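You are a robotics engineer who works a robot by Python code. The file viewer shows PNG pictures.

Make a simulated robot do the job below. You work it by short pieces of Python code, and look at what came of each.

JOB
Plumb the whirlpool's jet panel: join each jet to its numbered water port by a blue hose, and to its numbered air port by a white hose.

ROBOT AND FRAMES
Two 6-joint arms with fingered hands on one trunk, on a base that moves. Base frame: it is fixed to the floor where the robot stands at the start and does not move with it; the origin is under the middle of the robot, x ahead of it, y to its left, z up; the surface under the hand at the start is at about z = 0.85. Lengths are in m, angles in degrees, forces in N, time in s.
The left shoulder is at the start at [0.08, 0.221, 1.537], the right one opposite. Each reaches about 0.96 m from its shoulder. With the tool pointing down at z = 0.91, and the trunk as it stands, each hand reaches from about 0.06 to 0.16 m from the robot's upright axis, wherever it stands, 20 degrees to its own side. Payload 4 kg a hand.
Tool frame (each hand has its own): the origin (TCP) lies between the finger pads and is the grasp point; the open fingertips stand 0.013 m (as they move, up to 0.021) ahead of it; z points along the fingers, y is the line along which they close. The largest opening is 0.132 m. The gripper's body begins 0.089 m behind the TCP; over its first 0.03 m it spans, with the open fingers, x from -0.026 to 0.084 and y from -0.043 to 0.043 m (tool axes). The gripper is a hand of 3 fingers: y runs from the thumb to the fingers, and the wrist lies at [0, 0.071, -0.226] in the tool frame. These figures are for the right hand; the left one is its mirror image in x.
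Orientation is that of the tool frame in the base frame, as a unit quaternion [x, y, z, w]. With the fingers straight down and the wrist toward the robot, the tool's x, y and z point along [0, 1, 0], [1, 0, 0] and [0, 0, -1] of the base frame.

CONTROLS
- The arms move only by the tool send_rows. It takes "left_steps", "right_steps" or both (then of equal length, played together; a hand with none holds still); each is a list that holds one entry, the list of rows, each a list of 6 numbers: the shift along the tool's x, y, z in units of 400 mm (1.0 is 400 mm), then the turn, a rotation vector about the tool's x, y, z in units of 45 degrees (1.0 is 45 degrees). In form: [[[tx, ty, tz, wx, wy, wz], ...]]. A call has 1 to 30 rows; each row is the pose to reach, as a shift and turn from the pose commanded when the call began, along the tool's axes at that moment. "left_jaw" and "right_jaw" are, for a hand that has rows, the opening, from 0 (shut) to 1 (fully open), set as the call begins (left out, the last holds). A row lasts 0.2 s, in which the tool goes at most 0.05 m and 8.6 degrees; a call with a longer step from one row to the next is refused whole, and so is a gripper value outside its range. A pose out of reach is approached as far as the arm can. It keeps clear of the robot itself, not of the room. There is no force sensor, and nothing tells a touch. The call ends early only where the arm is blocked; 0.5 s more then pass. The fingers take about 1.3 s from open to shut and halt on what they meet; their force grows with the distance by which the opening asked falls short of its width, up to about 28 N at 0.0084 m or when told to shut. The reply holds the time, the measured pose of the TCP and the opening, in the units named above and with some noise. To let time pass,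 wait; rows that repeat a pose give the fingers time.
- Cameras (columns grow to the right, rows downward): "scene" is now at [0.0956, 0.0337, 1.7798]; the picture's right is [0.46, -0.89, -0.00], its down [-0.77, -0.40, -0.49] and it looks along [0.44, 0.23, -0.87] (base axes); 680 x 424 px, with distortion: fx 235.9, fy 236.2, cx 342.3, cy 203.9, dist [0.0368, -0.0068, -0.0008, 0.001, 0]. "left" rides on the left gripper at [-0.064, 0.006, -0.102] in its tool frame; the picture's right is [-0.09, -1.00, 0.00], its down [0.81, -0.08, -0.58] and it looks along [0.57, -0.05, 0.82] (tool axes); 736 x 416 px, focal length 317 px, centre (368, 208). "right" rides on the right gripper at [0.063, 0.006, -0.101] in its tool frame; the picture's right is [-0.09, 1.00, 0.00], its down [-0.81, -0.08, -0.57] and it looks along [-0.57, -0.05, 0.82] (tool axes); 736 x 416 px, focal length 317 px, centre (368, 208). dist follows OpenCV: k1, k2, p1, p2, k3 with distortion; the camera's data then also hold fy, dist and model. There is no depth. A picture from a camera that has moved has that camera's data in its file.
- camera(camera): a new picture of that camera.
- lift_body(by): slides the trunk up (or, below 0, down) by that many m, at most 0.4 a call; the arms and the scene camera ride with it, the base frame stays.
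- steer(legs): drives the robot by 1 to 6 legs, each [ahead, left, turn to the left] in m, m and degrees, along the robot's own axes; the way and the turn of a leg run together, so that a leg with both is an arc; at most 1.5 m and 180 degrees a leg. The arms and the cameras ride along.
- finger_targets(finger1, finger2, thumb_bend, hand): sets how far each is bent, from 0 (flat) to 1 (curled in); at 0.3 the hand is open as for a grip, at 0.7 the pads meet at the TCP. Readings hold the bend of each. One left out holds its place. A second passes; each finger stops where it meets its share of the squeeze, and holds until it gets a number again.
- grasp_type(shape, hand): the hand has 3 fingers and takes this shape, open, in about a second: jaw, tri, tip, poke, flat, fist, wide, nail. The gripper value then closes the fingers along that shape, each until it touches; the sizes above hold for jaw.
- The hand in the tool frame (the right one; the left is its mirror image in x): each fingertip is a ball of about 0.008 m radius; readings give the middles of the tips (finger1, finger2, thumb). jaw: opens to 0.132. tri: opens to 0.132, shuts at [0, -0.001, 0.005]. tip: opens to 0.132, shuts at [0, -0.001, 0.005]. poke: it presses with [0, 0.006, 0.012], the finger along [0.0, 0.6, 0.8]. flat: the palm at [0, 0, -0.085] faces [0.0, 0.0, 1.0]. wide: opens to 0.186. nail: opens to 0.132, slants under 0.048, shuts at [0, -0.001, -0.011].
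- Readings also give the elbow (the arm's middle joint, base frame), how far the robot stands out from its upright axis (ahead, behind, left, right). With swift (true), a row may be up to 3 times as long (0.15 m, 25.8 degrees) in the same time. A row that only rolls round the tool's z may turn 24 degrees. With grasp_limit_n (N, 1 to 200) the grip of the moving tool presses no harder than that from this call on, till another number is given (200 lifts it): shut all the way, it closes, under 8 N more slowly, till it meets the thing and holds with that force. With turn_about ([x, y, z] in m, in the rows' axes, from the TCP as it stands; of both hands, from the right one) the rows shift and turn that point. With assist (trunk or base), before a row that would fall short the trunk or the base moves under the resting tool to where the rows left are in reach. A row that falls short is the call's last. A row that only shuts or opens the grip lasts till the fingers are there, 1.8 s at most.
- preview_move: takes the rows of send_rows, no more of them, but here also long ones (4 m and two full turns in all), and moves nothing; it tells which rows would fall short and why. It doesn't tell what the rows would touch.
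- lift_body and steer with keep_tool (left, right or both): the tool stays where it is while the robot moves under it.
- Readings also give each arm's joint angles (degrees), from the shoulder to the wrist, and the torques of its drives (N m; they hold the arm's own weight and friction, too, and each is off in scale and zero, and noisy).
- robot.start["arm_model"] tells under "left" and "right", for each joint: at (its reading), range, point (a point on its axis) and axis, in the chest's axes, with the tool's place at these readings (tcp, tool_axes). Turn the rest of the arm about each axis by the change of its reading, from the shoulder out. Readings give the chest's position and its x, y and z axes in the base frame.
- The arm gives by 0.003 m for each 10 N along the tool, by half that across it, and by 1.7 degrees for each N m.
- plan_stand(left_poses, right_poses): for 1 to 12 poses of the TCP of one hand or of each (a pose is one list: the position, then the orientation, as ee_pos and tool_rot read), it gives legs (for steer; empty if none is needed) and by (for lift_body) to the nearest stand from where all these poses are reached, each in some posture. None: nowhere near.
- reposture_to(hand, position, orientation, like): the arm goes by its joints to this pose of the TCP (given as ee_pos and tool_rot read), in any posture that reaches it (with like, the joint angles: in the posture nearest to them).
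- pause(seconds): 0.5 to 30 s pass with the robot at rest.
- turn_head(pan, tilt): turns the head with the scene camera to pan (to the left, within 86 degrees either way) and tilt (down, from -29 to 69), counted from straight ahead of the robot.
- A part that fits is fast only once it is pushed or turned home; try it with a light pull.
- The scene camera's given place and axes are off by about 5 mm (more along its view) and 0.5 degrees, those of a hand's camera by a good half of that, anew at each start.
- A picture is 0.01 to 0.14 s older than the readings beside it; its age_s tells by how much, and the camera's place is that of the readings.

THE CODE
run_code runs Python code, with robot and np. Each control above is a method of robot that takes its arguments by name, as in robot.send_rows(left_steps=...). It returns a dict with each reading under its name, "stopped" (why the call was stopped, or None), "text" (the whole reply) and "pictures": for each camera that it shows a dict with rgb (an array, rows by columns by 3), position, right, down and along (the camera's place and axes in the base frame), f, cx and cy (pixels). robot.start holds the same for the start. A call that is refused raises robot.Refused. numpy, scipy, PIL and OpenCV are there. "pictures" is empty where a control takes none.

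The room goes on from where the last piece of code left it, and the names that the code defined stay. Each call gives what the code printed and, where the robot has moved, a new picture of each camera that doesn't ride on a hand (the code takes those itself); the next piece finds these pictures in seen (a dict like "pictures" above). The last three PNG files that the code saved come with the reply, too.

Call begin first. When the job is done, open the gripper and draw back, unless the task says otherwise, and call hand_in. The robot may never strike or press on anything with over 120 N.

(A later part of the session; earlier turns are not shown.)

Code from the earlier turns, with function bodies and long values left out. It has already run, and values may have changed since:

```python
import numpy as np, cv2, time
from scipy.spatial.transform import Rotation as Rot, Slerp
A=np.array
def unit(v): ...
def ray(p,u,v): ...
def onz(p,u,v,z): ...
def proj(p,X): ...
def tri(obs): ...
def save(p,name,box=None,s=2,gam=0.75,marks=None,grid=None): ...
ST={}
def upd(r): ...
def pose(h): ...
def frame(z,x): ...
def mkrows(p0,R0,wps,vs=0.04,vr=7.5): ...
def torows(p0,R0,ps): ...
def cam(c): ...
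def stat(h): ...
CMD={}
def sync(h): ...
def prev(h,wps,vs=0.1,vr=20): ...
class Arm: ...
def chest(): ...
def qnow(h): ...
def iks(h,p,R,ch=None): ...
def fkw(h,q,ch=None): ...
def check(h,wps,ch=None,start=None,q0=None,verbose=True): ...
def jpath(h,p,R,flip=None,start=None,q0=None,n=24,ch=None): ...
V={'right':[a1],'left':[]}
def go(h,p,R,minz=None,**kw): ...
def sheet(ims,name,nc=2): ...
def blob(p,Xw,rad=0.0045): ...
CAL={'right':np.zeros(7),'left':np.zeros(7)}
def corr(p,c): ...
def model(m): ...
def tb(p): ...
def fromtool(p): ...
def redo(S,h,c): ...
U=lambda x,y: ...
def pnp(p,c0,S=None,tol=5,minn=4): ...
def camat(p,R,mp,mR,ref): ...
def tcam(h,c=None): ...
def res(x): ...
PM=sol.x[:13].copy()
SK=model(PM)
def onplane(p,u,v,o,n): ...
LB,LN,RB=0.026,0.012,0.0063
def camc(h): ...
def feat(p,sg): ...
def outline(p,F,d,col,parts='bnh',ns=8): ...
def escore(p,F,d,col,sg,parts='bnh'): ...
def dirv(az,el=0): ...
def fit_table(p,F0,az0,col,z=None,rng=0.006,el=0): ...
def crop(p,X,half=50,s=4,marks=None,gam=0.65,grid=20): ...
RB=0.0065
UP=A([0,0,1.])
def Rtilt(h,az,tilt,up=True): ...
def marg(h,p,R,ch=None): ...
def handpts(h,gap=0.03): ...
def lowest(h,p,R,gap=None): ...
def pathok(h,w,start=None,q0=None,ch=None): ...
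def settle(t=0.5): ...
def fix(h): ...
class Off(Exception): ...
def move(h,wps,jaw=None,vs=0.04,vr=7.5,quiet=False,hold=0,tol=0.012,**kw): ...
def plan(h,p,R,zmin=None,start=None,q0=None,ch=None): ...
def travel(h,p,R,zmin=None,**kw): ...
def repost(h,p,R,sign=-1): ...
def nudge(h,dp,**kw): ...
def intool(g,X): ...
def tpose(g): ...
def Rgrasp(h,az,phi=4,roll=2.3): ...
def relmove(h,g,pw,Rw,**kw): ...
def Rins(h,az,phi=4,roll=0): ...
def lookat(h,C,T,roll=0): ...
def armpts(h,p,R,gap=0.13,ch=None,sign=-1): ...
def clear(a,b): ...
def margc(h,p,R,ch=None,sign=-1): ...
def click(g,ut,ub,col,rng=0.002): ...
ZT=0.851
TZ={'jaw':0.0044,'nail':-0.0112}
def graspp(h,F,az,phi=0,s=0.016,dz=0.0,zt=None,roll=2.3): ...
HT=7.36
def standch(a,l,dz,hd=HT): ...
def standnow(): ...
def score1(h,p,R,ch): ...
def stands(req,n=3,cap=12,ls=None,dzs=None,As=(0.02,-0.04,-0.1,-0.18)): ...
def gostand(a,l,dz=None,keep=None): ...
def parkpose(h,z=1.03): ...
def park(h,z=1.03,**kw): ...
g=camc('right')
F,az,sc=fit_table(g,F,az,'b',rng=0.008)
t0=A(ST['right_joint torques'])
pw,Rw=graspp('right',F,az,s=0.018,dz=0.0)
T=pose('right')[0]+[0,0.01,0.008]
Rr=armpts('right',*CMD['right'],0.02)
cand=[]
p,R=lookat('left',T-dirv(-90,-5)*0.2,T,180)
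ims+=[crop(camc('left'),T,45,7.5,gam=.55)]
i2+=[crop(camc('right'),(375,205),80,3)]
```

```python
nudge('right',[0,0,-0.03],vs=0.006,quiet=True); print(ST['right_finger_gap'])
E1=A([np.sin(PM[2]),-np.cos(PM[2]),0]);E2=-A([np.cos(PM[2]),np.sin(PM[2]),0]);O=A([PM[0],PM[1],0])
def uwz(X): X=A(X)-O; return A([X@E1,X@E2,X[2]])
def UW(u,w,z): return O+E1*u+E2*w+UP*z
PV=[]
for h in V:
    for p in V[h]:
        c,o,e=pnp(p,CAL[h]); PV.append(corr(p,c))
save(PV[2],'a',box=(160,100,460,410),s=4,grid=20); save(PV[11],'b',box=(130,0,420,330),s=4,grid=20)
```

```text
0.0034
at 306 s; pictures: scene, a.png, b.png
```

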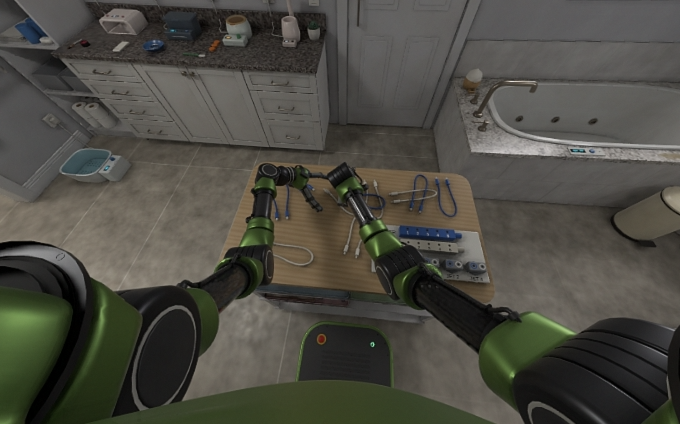

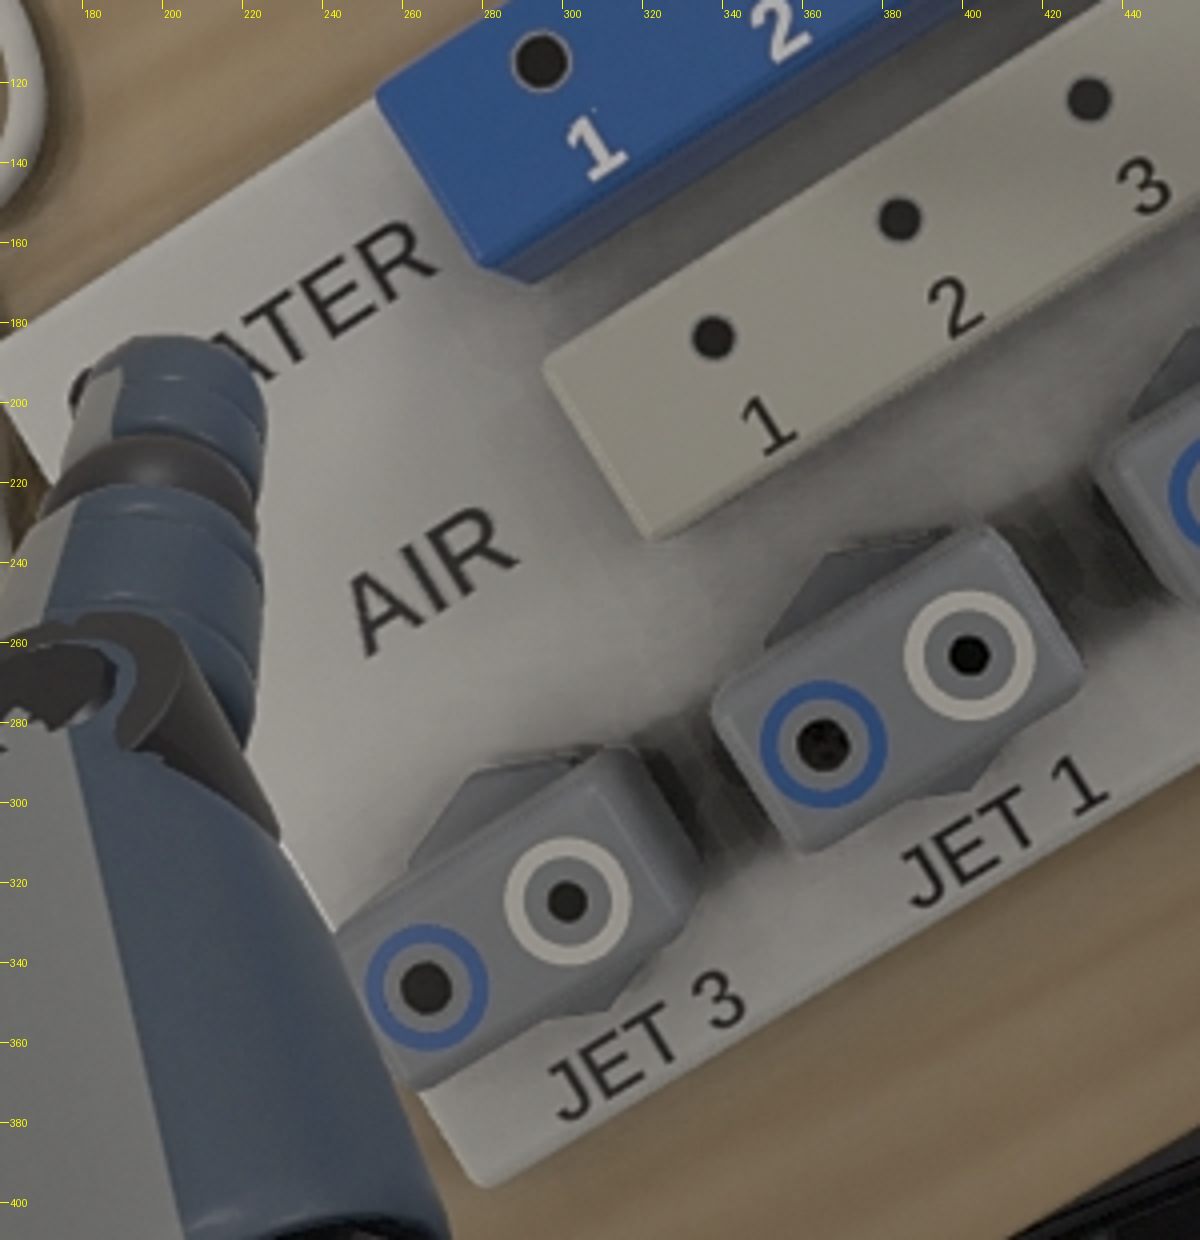

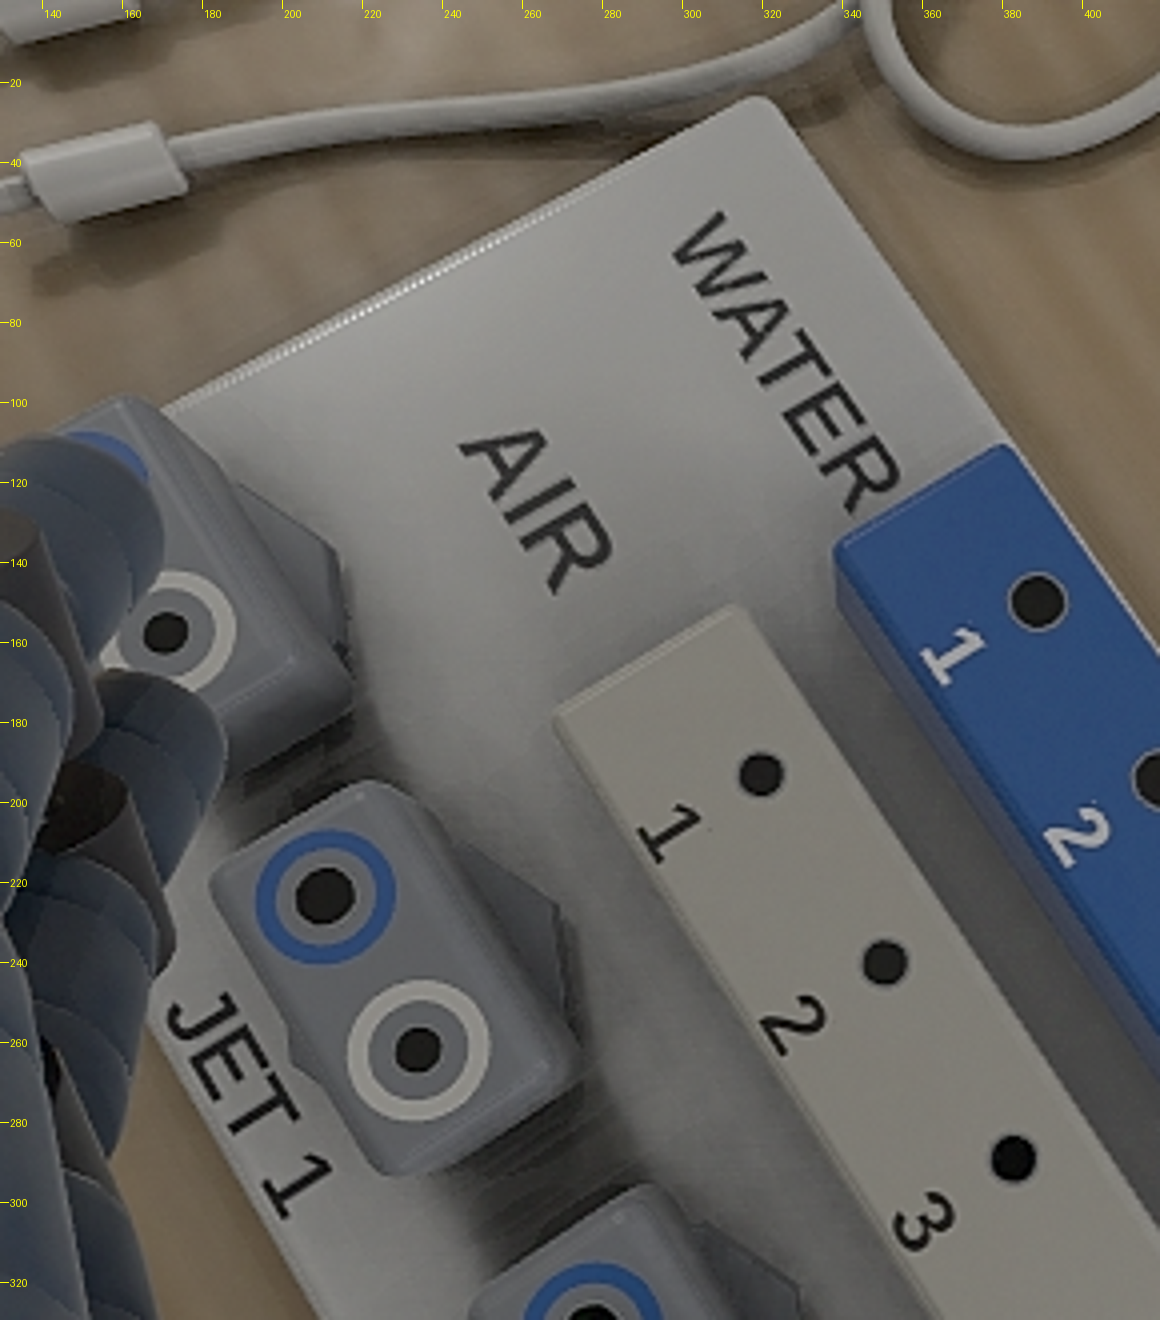

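```python
Ua=lambda x,y:(160+x/4-.5,100+y/4-.5); Ub=lambda x,y:(130+x/4-.5,y/4-.5)
for n,a,b in (('W far-left',(373,95),(1005,438)),('W near-left',(480,268),(832,548)),('A far-left',(540,362),(737,600)),('A near-left',(648,543),(550,712)),('W near-left foot',(528,285),(838,590))):
    X,e=tri([(PV[2],*Ua(*a)),(PV[11],*Ub(*b))]); print(n,uwz(X),np.round(e,1).tolist(),uwz(onz(PV[2],*Ua(*a),.896)))
X,e=tri([(PV[11],*Ub(762,90)),(PV[1],247,158),(PV[0],97,173),(PV[7],267,132),(PV[6],30,76)]); print('plate FL',uwz(X),np.round(e,1).tolist())
X,e=tri([(PV[2],*Ua(480,1192)),(PV[1],286,355),(PV[7],279,345)]); print('plate NL',uwz(X),np.round(e,1).tolist())
X,e=tri([(PV[0],502,83),(PV[1],679,63),(PV[3],507,505-416),(PV[7],696,115)]); print('plate FR',uwz(X),np.round(e,1).tolist())
for uv in((715,705),(985,522),(1088,668),(808,858)): print('J1',uwz(onz(PV[2],*Ua(*uv),.894)))
print('W right',uwz(onz(PV[0],399,110,.896)),uwz(onz(PV[0],408,150,.896)),'stub',uwz(onz(PV[0],432,126,.876)))
print({k:uwz(v).round(4).tolist() for k,v in SK.items() if k[0]=='J'})
```

```text
W far-left [-0.0269 -0.0113  0.8966] [[-0.8, -0.5], [-0.4, 0.8]] [-0.0268 -0.0109  0.896 ]
W near-left [-0.0267  0.0234  0.8954] [[0.3, 0.2], [0.2, -0.3]] [-0.0267  0.0233  0.896 ]
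A far-left [-0.0261  0.0423  0.8984] [[-0.3, -0.2], [-0.1, 0.3]] [-0.0265  0.042   0.896 ]
A near-left [-0.0272  0.077   0.8955] [[-0.0, -0.0], [-0.0, 0.0]] [-0.027  0.077  0.896]
W near-left foot [-0.0256  0.0241  0.8765] [[-1.2, -0.8], [-0.7, 1.2]] [-0.0214  0.03    0.896 ]
plate FL [-0.1261 -0.0245  0.8662] [[1.8, 1.3], [-1.0, 0.7], [-0.1, 0.4], [0.3, -0.5], [-0.5, 0.8]]
plate NL [-0.1263  0.1641  0.8676] [[-0.1, 0.5], [0.3, -0.6], [-0.2, 0.3]]
plate FR [ 0.2712 -0.0227  0.8687] [[-0.3, -0.5], [-0.7, -0.4], [0.4, 0.1], [0.4, 1.0]]
J1 [-0.0322  0.1058  0.894 ]
J1 [0.022  0.1035 0.894 ]
J1 [0.0236 0.1327 0.894 ]
J1 [-0.0324  0.1355  0.894 ]
W right [ 0.1721 -0.0108  0.896 ] [0.1725 0.0237 0.896 ] stub [0.2001 0.0039 0.876 ]
{'J3b': [-0.0976, 0.1201, 0.8976], 'J3w': [-0.0695, 0.1201, 0.8976], 'J1b': [-0.0195, 0.1201, 0.8976], 'J1w': [0.0085, 0.1201, 0.8976], 'J5b': [0.0585, 0.1201, 0.8976], 'J5w': [0.0866, 0.1201, 0.8976], 'J2b': [0.1365, 0.1201, 0.8976], 'J2w': [0.1646, 0.1201, 0.8976], 'J4b': [0.2146, 0.1201, 0.8976], 'J4w': [0.2427, 0.1201, 0.8976]}
at 306 s; pictures: none, as the robot has not moved
```

```python
travel('left',CMD['left'][0]+[0,0.08,0.1],CMD['left'][1],quiet=True); park('left',1.03,zmin=0.95)
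ZP=0.867
def edgepose(h,u,w,azp,zt,outer,rho=12,phi=5,dz=0):
    """tip midpoint over panel point (u,w) at plug height; outer = unit vector toward the low side"""
    R=Rtilt(h,azp,phi,False); ax=np.cross(UP,outer)
    R=Rot.from_rotvec(unit(ax)*np.radians(rho))*R*Rot.from_euler('x',-2.3,degrees=True)
    M=UW(u,w,zt+RB+dz)
    return M-R.apply([0,-0.0004,TZ[ST[h+'_shape']]]),R
p,R=edgepose('right',-0.124,0.03,HT+180,ZP,-E1,rho=14,phi=4,dz=0.018); print(p,R.as_matrix()[:,2],score1('right',p,R,chest()))
b=plan('right',p,R,0.872); print(b[2:],[round(x[0][2],3) for x in b[1]])
```

```text
[0.4964 0.1124 0.8809] [-0.0333 -0.2867 -0.9574] 18.684196492987766
(np.float64(18.25938485345496), np.float64(2.9297723220752516), array([-18.7849,   9.9843,  91.7969,  23.6239, -96.3158, 114.6112]), 1) [np.float64(0.881), np.float64(0.886), np.float64(0.886), np.float64(0.886), np.float64(0.886), np.float64(0.886), np.float64(0.886), np.float64(0.887), np.float64(0.887), np.float64(0.887), np.float64(0.888), np.float64(0.888), np.float64(0.888), np.float64(0.889), np.float64(0.889), np.float64(0.889), np.float64(0.89), np.float64(0.891), np.float64(0.892), np.float64(0.893), np.float64(0.893), np.float64(0.894), np.float64(0.894), np.float64(0.894), np.float64(0.895), np.float64(0.895), np.float64(0.894), np.float64(0.894), np.float64(0.894), np.float64(0.893), np.float64(0.892), np.float64(0.892), np.float64(0.891), np.float64(0.89), np.float64(0.89), np.float64(0.889), np.float64(0.889), np.float64(0.889), np.float64(0.889), np.float64(0.888), np.float64(0.888), np.float64(0.888), np.float64(0.888), np.float64(0.888), np.float64(0.887), np.float64(0.887), np.float64(0.887), np.float64(0.887), np.float64(0.887), np.float64(0.881)]
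at 312 s; pictures: scene
```

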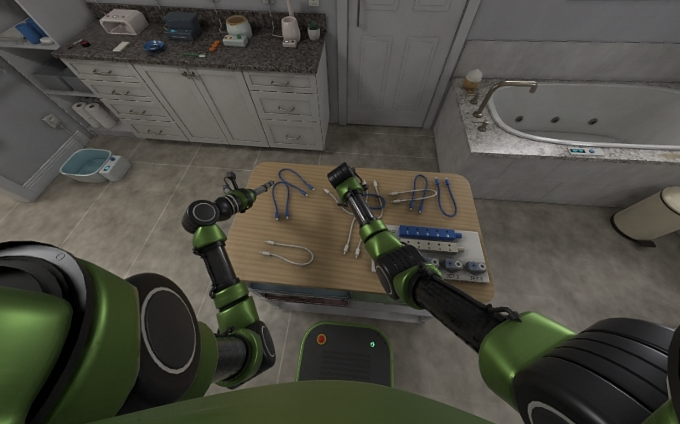

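```python
p,R=edgepose('right',-0.095,-0.022,HT+90,ZP,-E2,rho=14,phi=4,dz=0.018); print(p,R.as_matrix()[:,2],score1('right',p,R,chest()))
b=plan('right',p,R,0.872); print(b[2:],len(b[1]))
print([(az,round(score1('right',SK['W5']+[0,0,.03],Rins('right',az),chest())),[q.round(0).tolist() for q,m in iks('right',SK['W5']+[0,0,.03],Rins('right',az)) if q[4]<0]) for az in(-75,-60,-45,-30,0)])
nudge('right',[0,0,0.018],vs=0.008,quiet=True)
travel('right',p,R,zmin=0.875,vs=0.015,vr=4); settle(); print(ST['right_fingertips'])
g=camc('right'); save(g,'a',s=1.5,grid=50,marks=[proj(g,UW(u,-0.024,ZP)) for u in np.arange(-.126,0,.01)])
```

```text
[0.5484 0.0942 0.8809] [-0.2867  0.0333 -0.9574] 7.501429356165232
(np.float64(7.501429356165232), np.float64(4.4508632448279855), array([ -13.4153,   12.6722,   88.2346,   -2.448 ,  -77.1163, -164.4986]), 0) 6
[(-75, 11, [[-16.0, -1.0, 76.0, -96.0, -59.0, -161.0]]), (-60, 15, [[-13.0, -10.0, 85.0, -103.0, -42.0, -157.0]]), (-45, 8, [[-5.0, -17.0, 90.0, -127.0, -22.0, -137.0]]), (-30, 4, [[9.0, -21.0, 93.0, 140.0, -19.0, -50.0]]), (0, 10, [[38.0, -15.0, 89.0, 93.0, -70.0, -14.0]])]
right p [0.5483 0.0933 0.8794] x [ 0.11 -0.99 -0.07] z [-0.29  0.03 -0.96] gap 0.0033 q [-13.2, 12.1, 0.0, 88.8, -2.5, -76.8, -164.5] t 315.8
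   err mm [-0.1 -0.9 -1.5] deg [-0.  -0.1 -0.1]
[[0.0128, 0.009, -0.0097], [-0.0117, 0.0134, -0.0103], [-0.0004, -0.0078, -0.0136]]
at 316 s; pictures: scene, a.png
```

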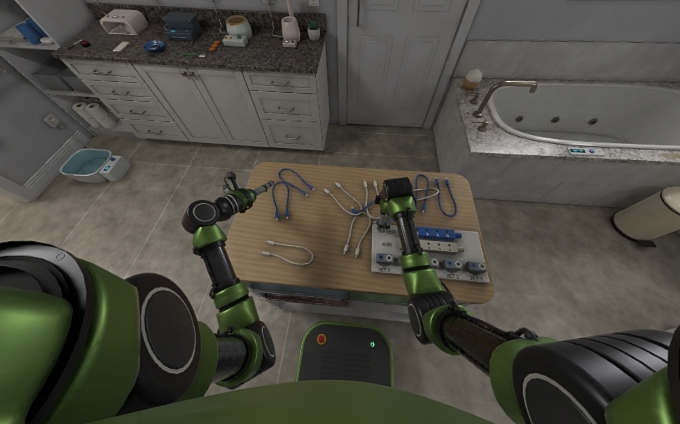

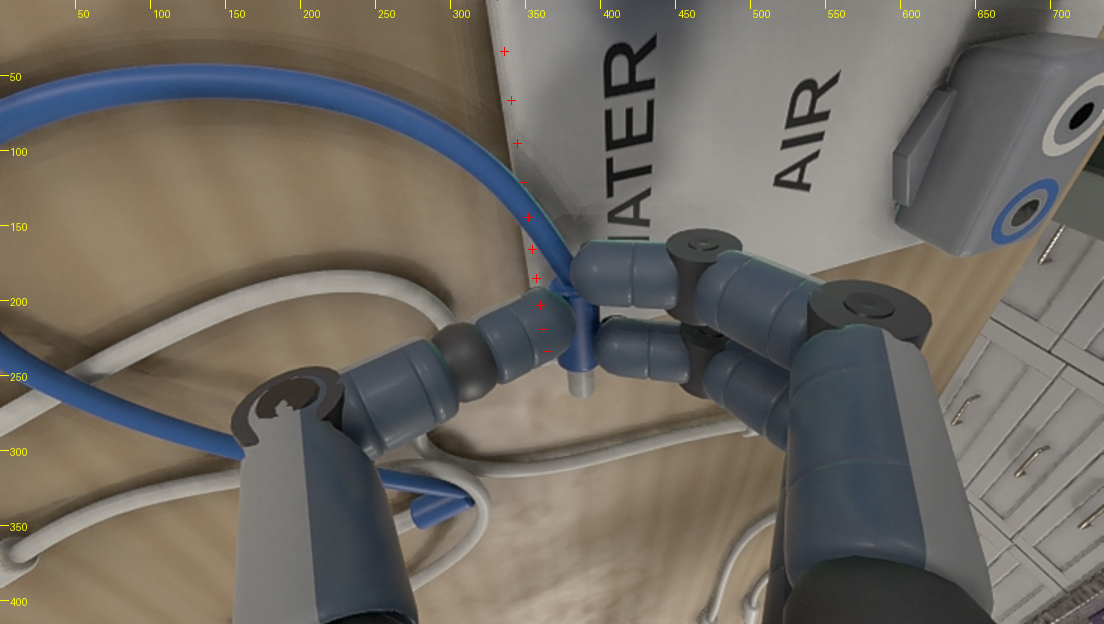

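```python
ims=[]
nudge('right',[0,0,-0.0105],vs=0.004,quiet=True); settle(); print(ST['right_joint torques'],pose('right')[0]-CMD['right'][0])
ims.append(crop(camc('right'),(385,215),70,3.4))
move('right',CMD['right'],jaw=0.105,hold=5,quiet=True); print(ST['right_fingertips'],ST['right_joint torques'])
ims.append(crop(camc('right'),(385,215),70,3.4))
for k in range(3):
    nudge('right',[0,0,-0.003],vs=0.002,quiet=True); settle(); print(ST['right_fingertips'],ST['right_joint torques'],pose('right')[0]-CMD['right'][0])
ims.append(crop(camc('right'),(385,215),70,3.4))
sheet(ims,'a',3)
```

```text
[-0.53, 16.51, -0.53, 4.22, -0.32, 0.56, -0.51] [ 0.0011 -0.0005 -0.0014]
[[0.0118, 0.0153, -0.0101], [-0.0124, 0.0158, -0.0105], [0.0003, -0.0157, -0.0112]] [-0.11, 15.69, -0.41, 3.38, -0.07, 0.38, -0.5]
[[0.0118, 0.0153, -0.0101], [-0.012, 0.016, -0.0114], [0.0001, -0.0158, -0.0119]] [-0.93, 13.52, -0.05, 2.68, 0.07, 0.73, -0.4] [0.0007 0.0007 0.0003]
[[0.0118, 0.0153, -0.0101], [-0.0123, 0.014, -0.0109], [0.0002, -0.0171, -0.0101]] [-0.62, 14.98, -0.4, 3.12, -0.37, 0.53, -0.55] [-0.0013 -0.0004 -0.0008]
[[0.0118, 0.0153, -0.0101], [-0.0117, 0.0147, -0.011], [-0.0002, -0.0164, -0.0124]] [-0.84, 15.36, -0.18, 3.27, -0.17, 0.66, -0.5] [-0.0011 -0.0014 -0.0001]
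at 325 s; pictures: scene, a.png
```

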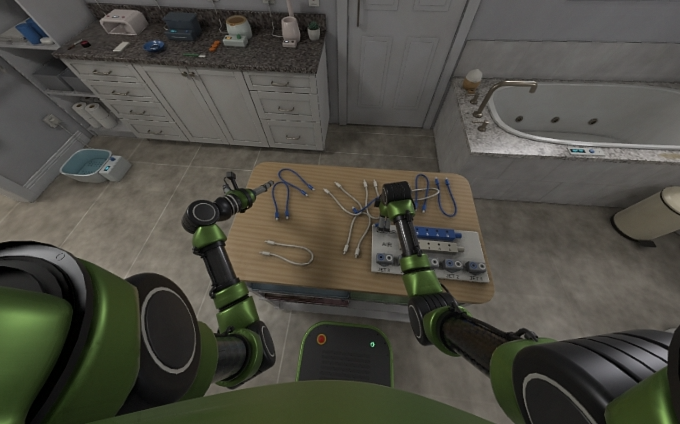

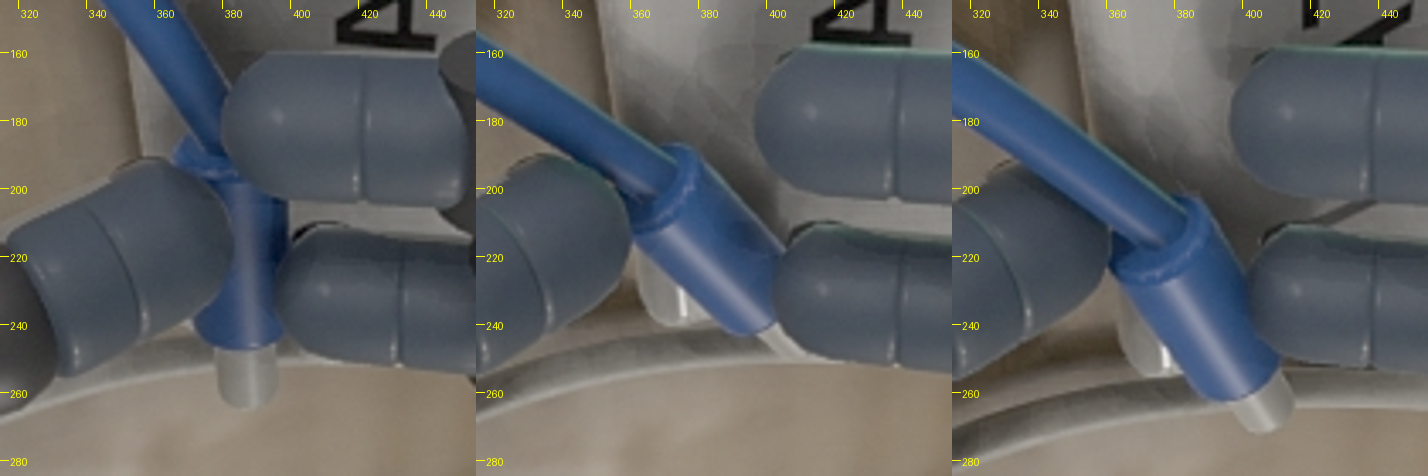

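```python
move('right',CMD['right'],jaw=0.3,hold=4,quiet=True,grasp_limit_n=200)
nudge('right',[0,0,0.05],vs=0.008,quiet=True)
park('right',1.05,zmin=0.95)
travel('left',[0.6,0.17,1.0],Rtilt('left',HT,35),zmin=0.95,jaw=1); settle()
g=camc('left'); save(g,'a',s=2,gam=0.65,grid=50)
```

```text
left p [0.6009 0.1683 1.0003] x [-0.81 -0.11 -0.58] z [ 0.57  0.08 -0.82] gap 0.1318 q [-25.3, 8.9, 0.0, 104.7, 25.0, -68.5, 102.5] t 342.8
   err mm [ 0.9 -1.7  0.3] deg [ 0.1 -0.1  0.1]
at 343 s; pictures: scene, a.png
```

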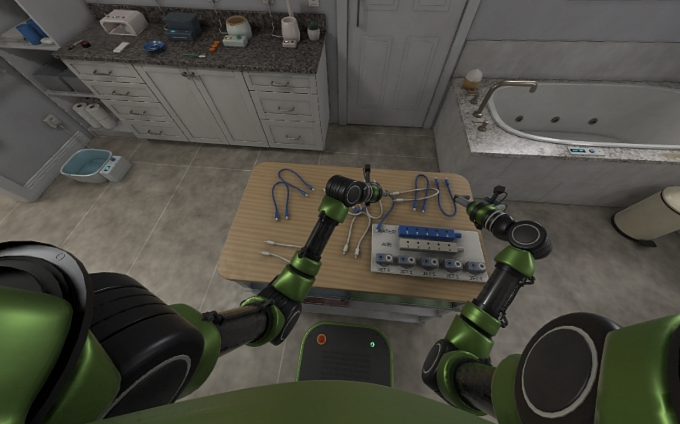

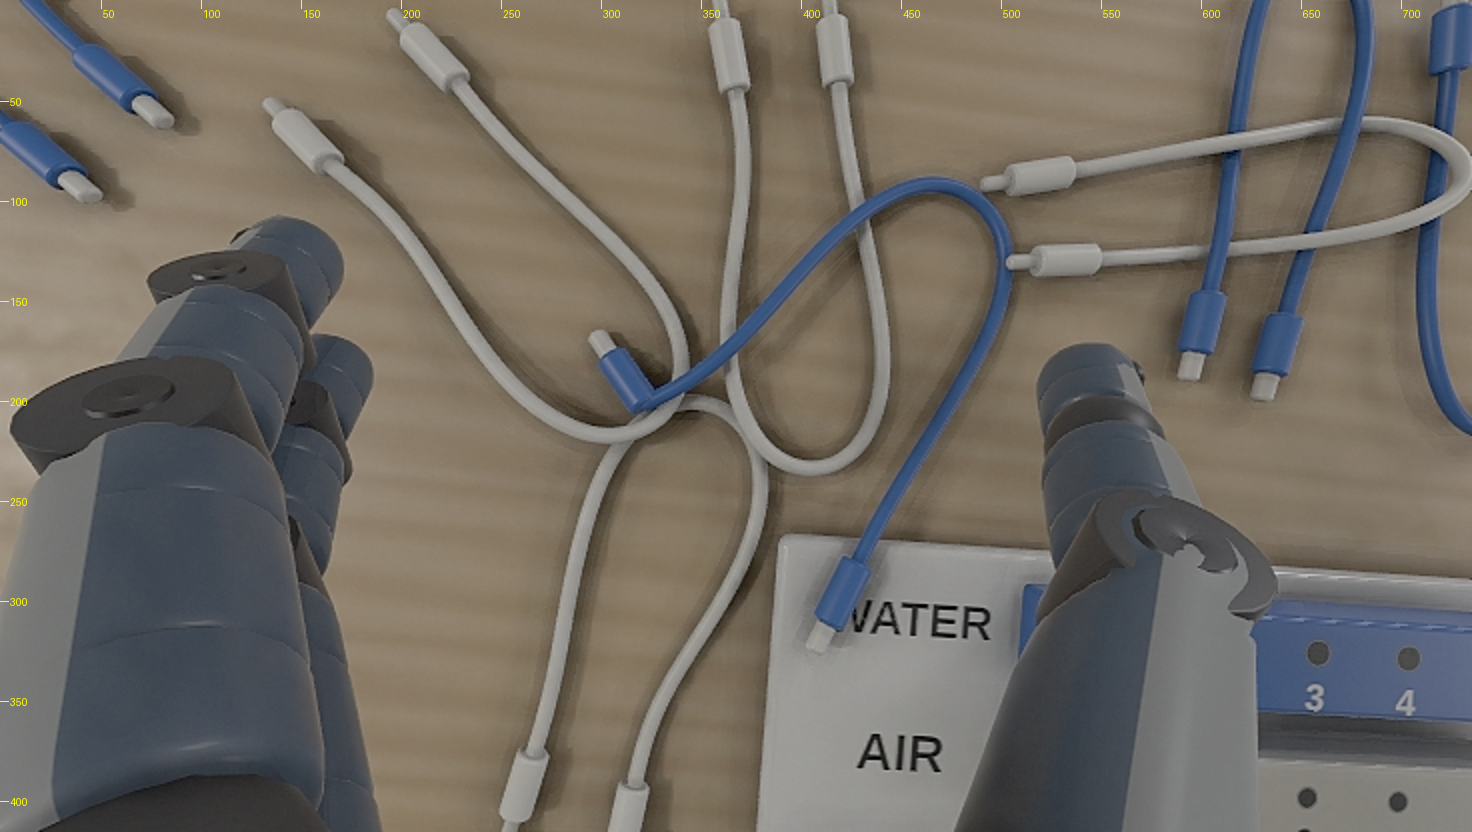

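```python
def click(g,ut,ub,col,rng=0.002,zt=None):
    z=(ZT if zt is None else zt)+RB
    T=onz(g,*ut,z);B=onz(g,*ub,z); d=unit(T-B); az=np.degrees(np.arctan2(d[1],d[0]))
    return fit_table(g,T-d*LN,az,col,rng=rng,z=z)[:2]
F,az=click(g,(407,324),(428,280),'b',zt=ZP); print(F,az,uwz(F))
p,R=graspp('left',F,az,dz=0.02,zt=ZP)
pe,Re=edgepose('left',-0.124,0.03,HT+180,ZP,-E1,rho=12,phi=5)
req=[('left',p,R),('left',p-[0,0,.02],R),('left',pe,Re),('left',pe+[0,0,.02],Re),('left',SK['W5']+[0,0,.02],Rins('left',-15))]
print([round(score1(*r,chest())) for r in req]); print(stands(req))
```

```text
[0.5219 0.1013 0.8735] 164.55773891700306 [-0.1062  0.0069  0.8735]
[22, 22, 27, 27, -8]
[(np.float64(10.713968756588867), 13, -0.1, np.float64(-0.0), np.float64(-0.103)), (np.float64(10.647968756588869), 14, -0.04, np.float64(-0.05), np.float64(-0.054)), (np.float64(10.463968756588867), 15, -0.1, np.float64(-0.05), np.float64(-0.103))]
at 343 s; pictures: none, as the robot has not moved
```

```python
def hover(h,F,az,col,zt=None,dz=0.02,s=0.016,zmin=0.93,gap=0.18,rng=0.005,phi=0):
    p,R=graspp(h,F,az,dz=dz,zt=zt,s=s,phi=phi)
    travel(h,p,R,zmin=zmin,jaw=gap,grasp_limit_n=200,quiet=True); settle()
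    g=camc(h); F,az,sc=fit_table(g,F,az,col,rng=rng,z=(ZT if zt is None else zt)+RB); print('fit',F,round(az,1),round(sc,2))
    return g,F,az
HC={'left':(352,175),'right':(375,185)}
def hv(h,half=70,s=3.4,g=None,marks=None): return crop(g or camc(h),HC[h],half,s,marks)
def tq(h): return A(ST[h+'_joint torques'])
def grab(h,g,F,az,zt=None,s=0.016,dz=0.0,force=6,lift=0.012,phi=0):
    t0=tq(h); pw,Rw=graspp(h,F,az,s=s,dz=dz,zt=zt,phi=phi); relmove(h,g,pw,Rw,vs=0.005,quiet=True); settle()
    print('touch dtq',(tq(h)-t0).round(1)[[1,3]],'lag',((pose(h)[0]-CMD[h][0])*1000).round(1)); ims=[hv(h)]
    move(h,CMD[h],jaw=0,hold=8,grasp_limit_n=force,quiet=True)
    nudge(h,[0,0,lift],vs=0.004,quiet=True); settle(); print('tips',ST[h+'_fingertips'],ST[h+'_finger_gap']); ims.append(hv(h))
    return ims
nudge('left',[0,0.1,0.03],quiet=True)
gostand(-0.04,-0.05,-0.054)
g,F,az=hover('left',F,az,'b',zt=ZP)
ims=[hv('left',g=g,marks=outline(g,F,dirv(az),'b')[0])]
ims+=grab('left',g,F,az,zt=ZP)
sheet(ims,'a',3)
```

```text
stand [-0.042 -0.047 -0.056  7.9  ]
fit [0.5225 0.1039 0.8735] 162.0 0.6
touch dtq [-0.6 -1.3] lag [ 1.4 -0.6  1.2]
tips [[-0.0118, 0.0113, 0.0042], [0.0115, 0.0132, 0.0051], [0.0005, -0.0125, 0.0037]] 0.0109
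at 357 s; pictures: scene, a.png
```

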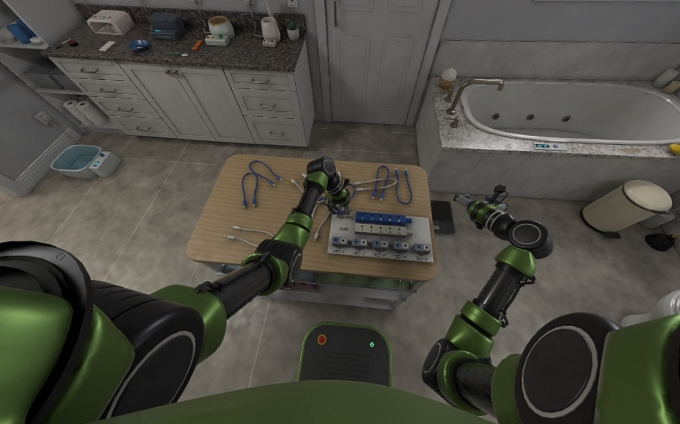

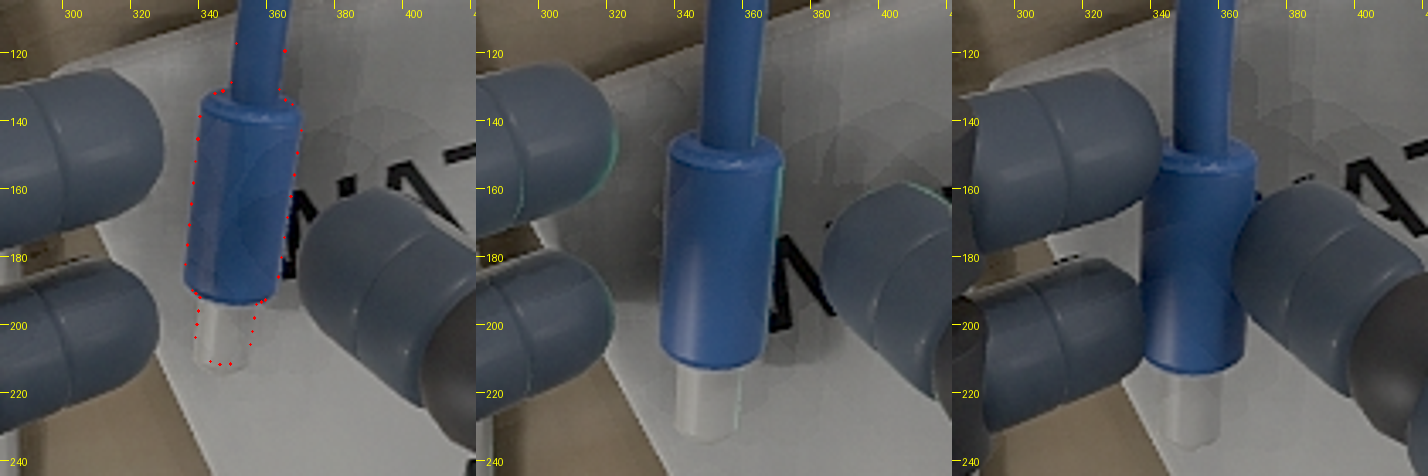

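```python
fix('left')
pe,Re=edgepose('left',-0.124,0.025,HT+180,ZP,-E1,rho=12,phi=5,dz=0.012)
travel('left',pe,Re,zmin=0.875,vs=0.015,vr=4,quiet=True); settle()
g=camc('left'); ims=[hv('left',g=g,marks=[proj(g,UW(-0.126,w,ZP)) for w in np.arange(-.02,.08,.005)])]
print(tq('left'),uwz(tpose(g)[0]),uwz(pe))
for k in range(7):
    nudge('left',[0,0,-0.006 if k==0 else -0.002],vs=0.002,quiet=True); settle(); print(k,ST['left_fingertips'],tq('left')[[1,3,5]],((pose('left')[0]-CMD['left'][0])*1000).round(1))
    if k in(3,6): ims.append(hv('left'))
sheet(ims,'a',3)
```

```text
[ 0.35 15.23 -0.64  7.62  0.68 -0.02  0.03] [-0.1254  0.0237  0.8896] [-0.1251  0.0246  0.8898]
0 [[-0.0118, 0.0113, 0.0042], [0.0115, 0.0132, 0.0051], [0.0005, -0.0125, 0.0037]] [14.38  7.8  -0.06] [-1.2 -1.4  0.7]
1 [[-0.0118, 0.0113, 0.0042], [0.0115, 0.0132, 0.0051], [0.0005, -0.0125, 0.0037]] [14.59  7.6   0.  ] [-0.2 -0.1  0.2]
2 [[-0.0117, 0.0129, 0.0044], [0.0115, 0.0132, 0.0051], [0.0005, -0.0125, 0.0037]] [13.88  6.74  0.17] [-0.7 -0.1  0.2]
3 [[-0.0117, 0.0129, 0.0044], [0.0115, 0.0132, 0.0051], [0.0005, -0.0125, 0.0037]] [13.26  6.21  0.37] [-0.9  0.4  2.8]
4 [[-0.0123, 0.012, 0.0051], [0.0115, 0.0132, 0.0051], [0.0005, -0.0125, 0.0037]] [13.2   6.3   0.51] [-0.  -1.2  1.1]
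5 [[-0.0123, 0.012, 0.0051], [0.0115, 0.0132, 0.0051], [0.0005, -0.0125, 0.0037]] [12.01  5.27  0.5 ] [-0.  -1.1  2.9]
6 [[-0.0123, 0.012, 0.0051], [0.0115, 0.0132, 0.0051], [0.0005, -0.0125, 0.0037]] [10.54  3.85  0.78] [-0.  -1.1  4.6]
at 368 s; pictures: scene, a.png
```

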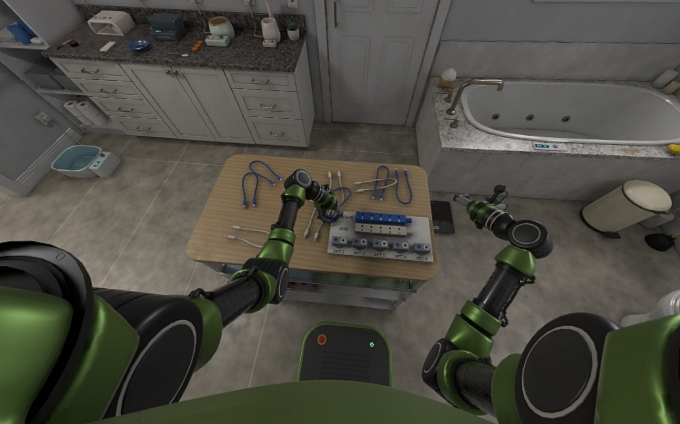

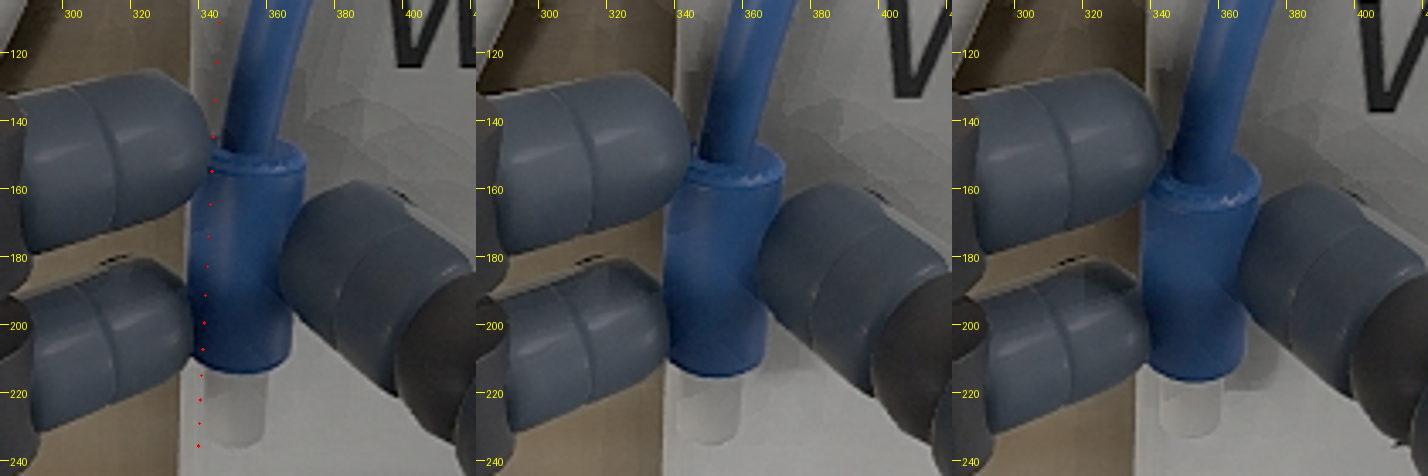

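```python
nudge('left',[0,0,0.022],vs=0.005,quiet=True); settle(); ims=[hv('left')]
move('left',CMD['left'],jaw=0,hold=5,grasp_limit_n=14,quiet=True); settle(); print(ST['left_fingertips']); ims.append(hv('left'))
fix('left')
P=UW(0.0,0.0,0.96)
travel('left',P,Rins('left',-15,8),zmin=0.925,vs=0.015,vr=4); settle(); print(ST['left_fingertips']); g=camc('left'); ims.append(hv('left',g=g))
sheet(ims,'a',3); save(g,'b',s=1.5)
```

```text
[[-0.0124, 0.0111, 0.005], [0.0115, 0.0132, 0.0051], [0.0008, -0.0121, 0.0041]]
left p [ 0.5419 -0.0043  0.9596] x [-0.14  0.04 -0.99] z [ 0.96 -0.26 -0.14] gap 0.0001 q [-17.0, -4.6, 0.0, 82.1, 93.3, -45.7, -6.1] t 378.9
   err mm [-0.4 -1.2 -0.4] deg [ 0.2  0.2 -0.1]
[[-0.0119, 0.0033, 0.0036], [0.0119, 0.0031, 0.0042], [0.0003, -0.0024, 0.0021]]
at 379 s; pictures: scene, a.png, b.png
```

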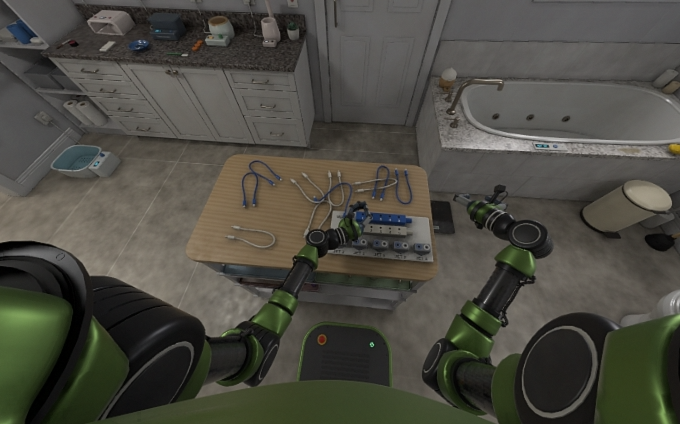

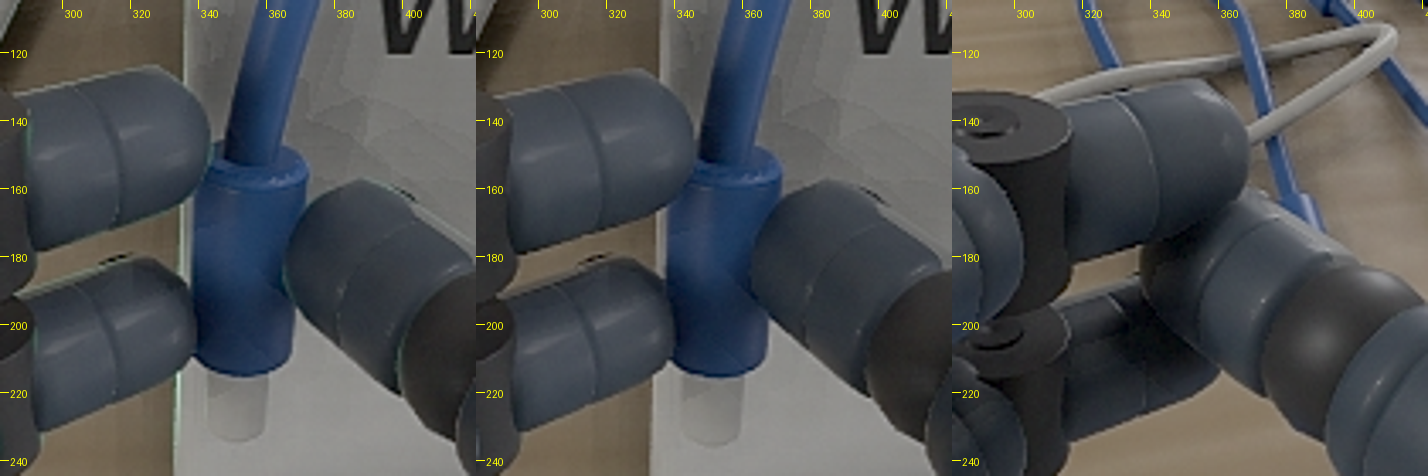

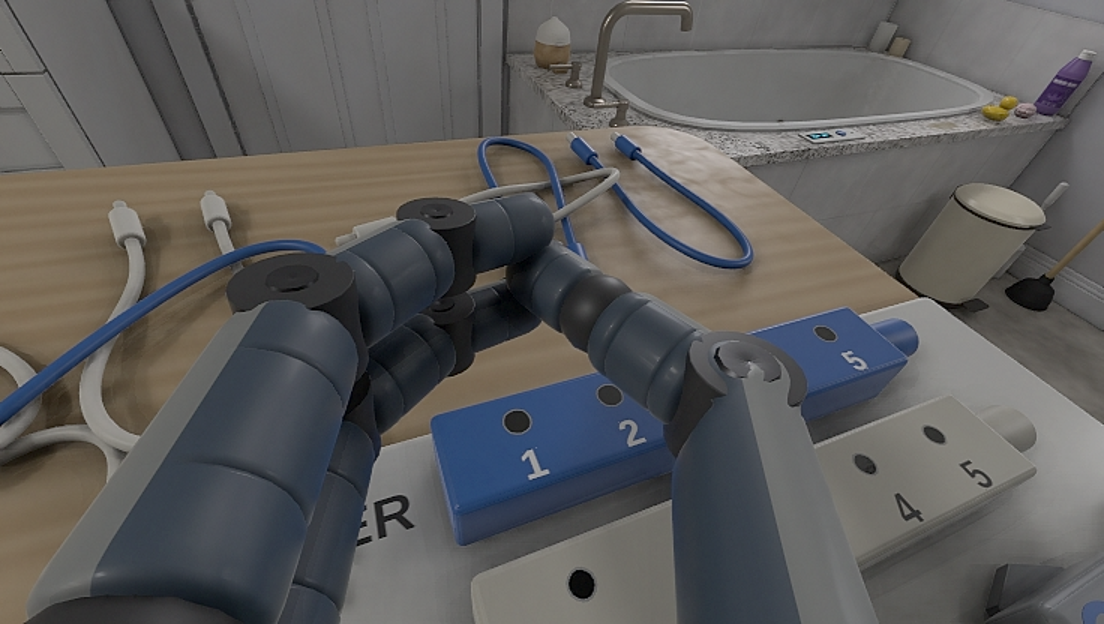

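```python
move('left',CMD['left'],jaw=1,hold=1,quiet=True,grasp_limit_n=200)
travel('left',[0.56,0.13,1.0],Rtilt('left',HT,35),zmin=0.93,quiet=True); settle()
g=camc('left'); save(g,'a',s=2,gam=0.65,grid=50)
```

```text
at 383 s; pictures: scene, a.png
```

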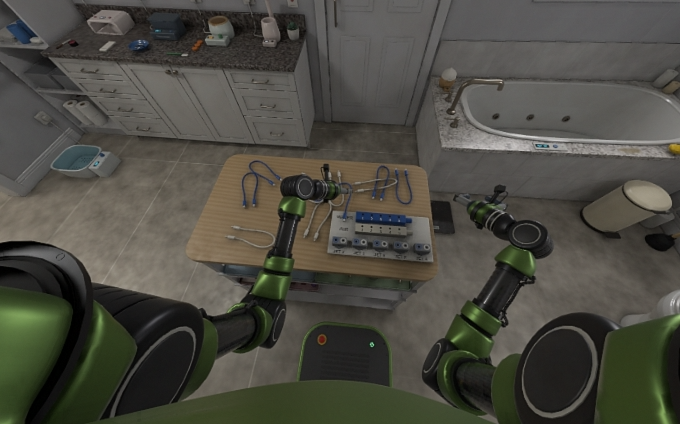

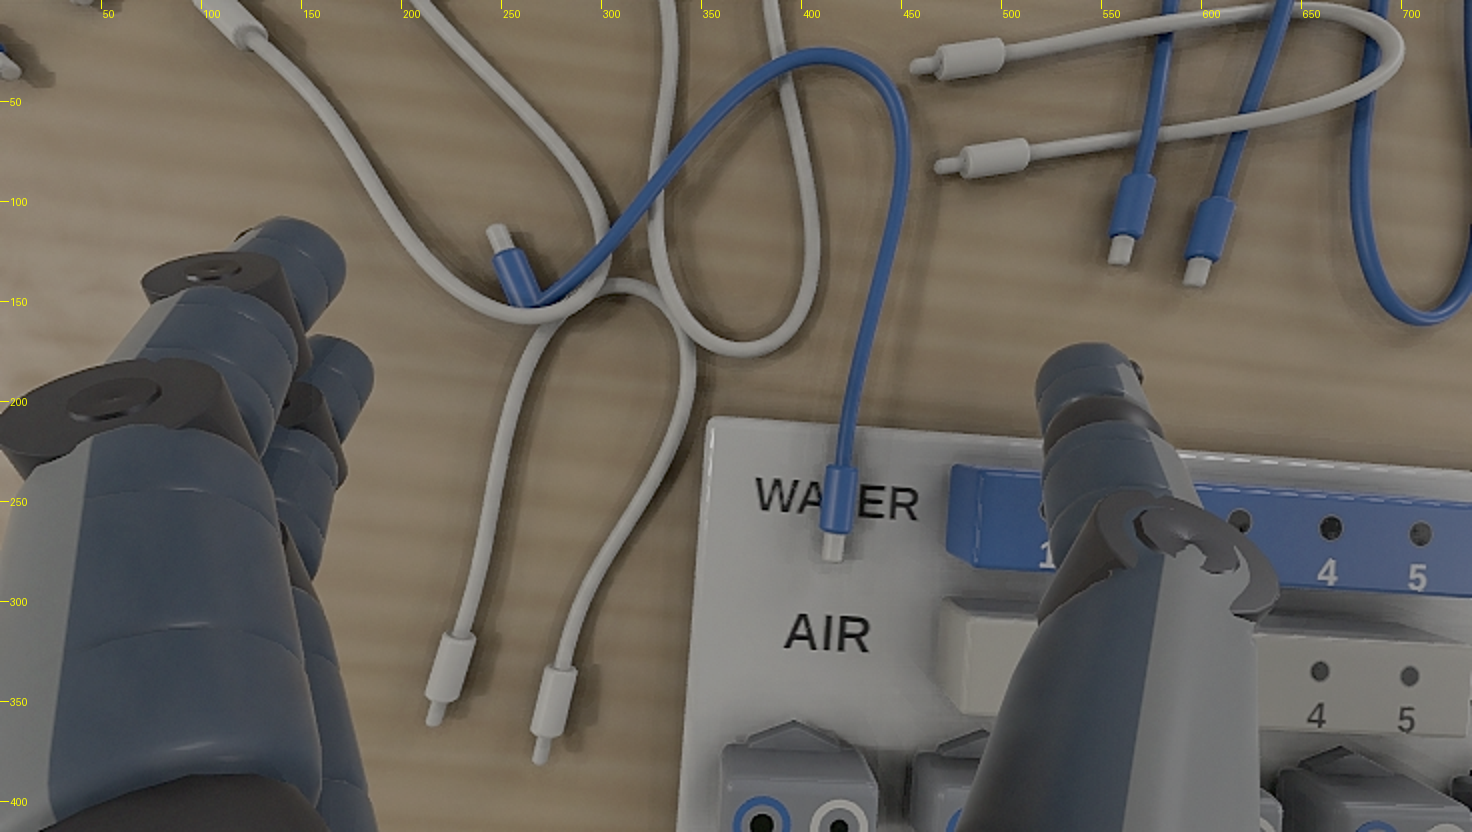

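```python
F,az=click(g,(416,280),(421,233),'b',zt=ZP); print(F,az,uwz(F))
g,F,az=hover('left',F,az,'b',zt=ZP,s=0.013)
ims=grab('left',g,F,az,zt=ZP,s=0.013,force=8)
fix('left'); p0,R0=CMD['left']; ax=np.cross(UP,dirv(az))
for k in range(1,5):
    move('left',(p0+[0,0,0.007*k],Rot.from_rotvec(ax*np.radians(12*k))*R0),vs=.01,vr=3,quiet=True); settle(); print(k,ST['left_fingertips'],ST['left_finger_gap'],tq('left'))
    ims.append(hv('left'))
    if ST['left_finger_gap']<0.003: break
sheet(ims,'a',3)
```

```text
[0.5171 0.0667 0.8735] -175.1043330483471 [-0.0725  0.0161  0.8735]
fit [0.5153 0.0687 0.8735] -175.4 0.62
touch dtq [-1.5 -2.3] lag [-1.7 -0.2  3.7]
tips [[-0.0117, 0.0123, 0.0056], [0.0125, 0.0105, 0.0054], [0.0002, -0.0136, 0.004]] 0.0087
1 [[-0.0117, 0.0123, 0.0056], [0.0125, 0.0105, 0.0054], [0.0002, -0.0136, 0.004]] 0.0087 [ 0.56 13.21 -0.28  8.04  0.5   0.24  0.  ]
2 [[-0.0118, 0.004, 0.004], [0.0117, 0.0032, 0.0052], [-0.0004, -0.0056, 0.002]] 0.0 [ 0.69 11.24 -0.54  8.09  0.45  0.41 -0.07]
at 396 s; pictures: scene, a.png
```

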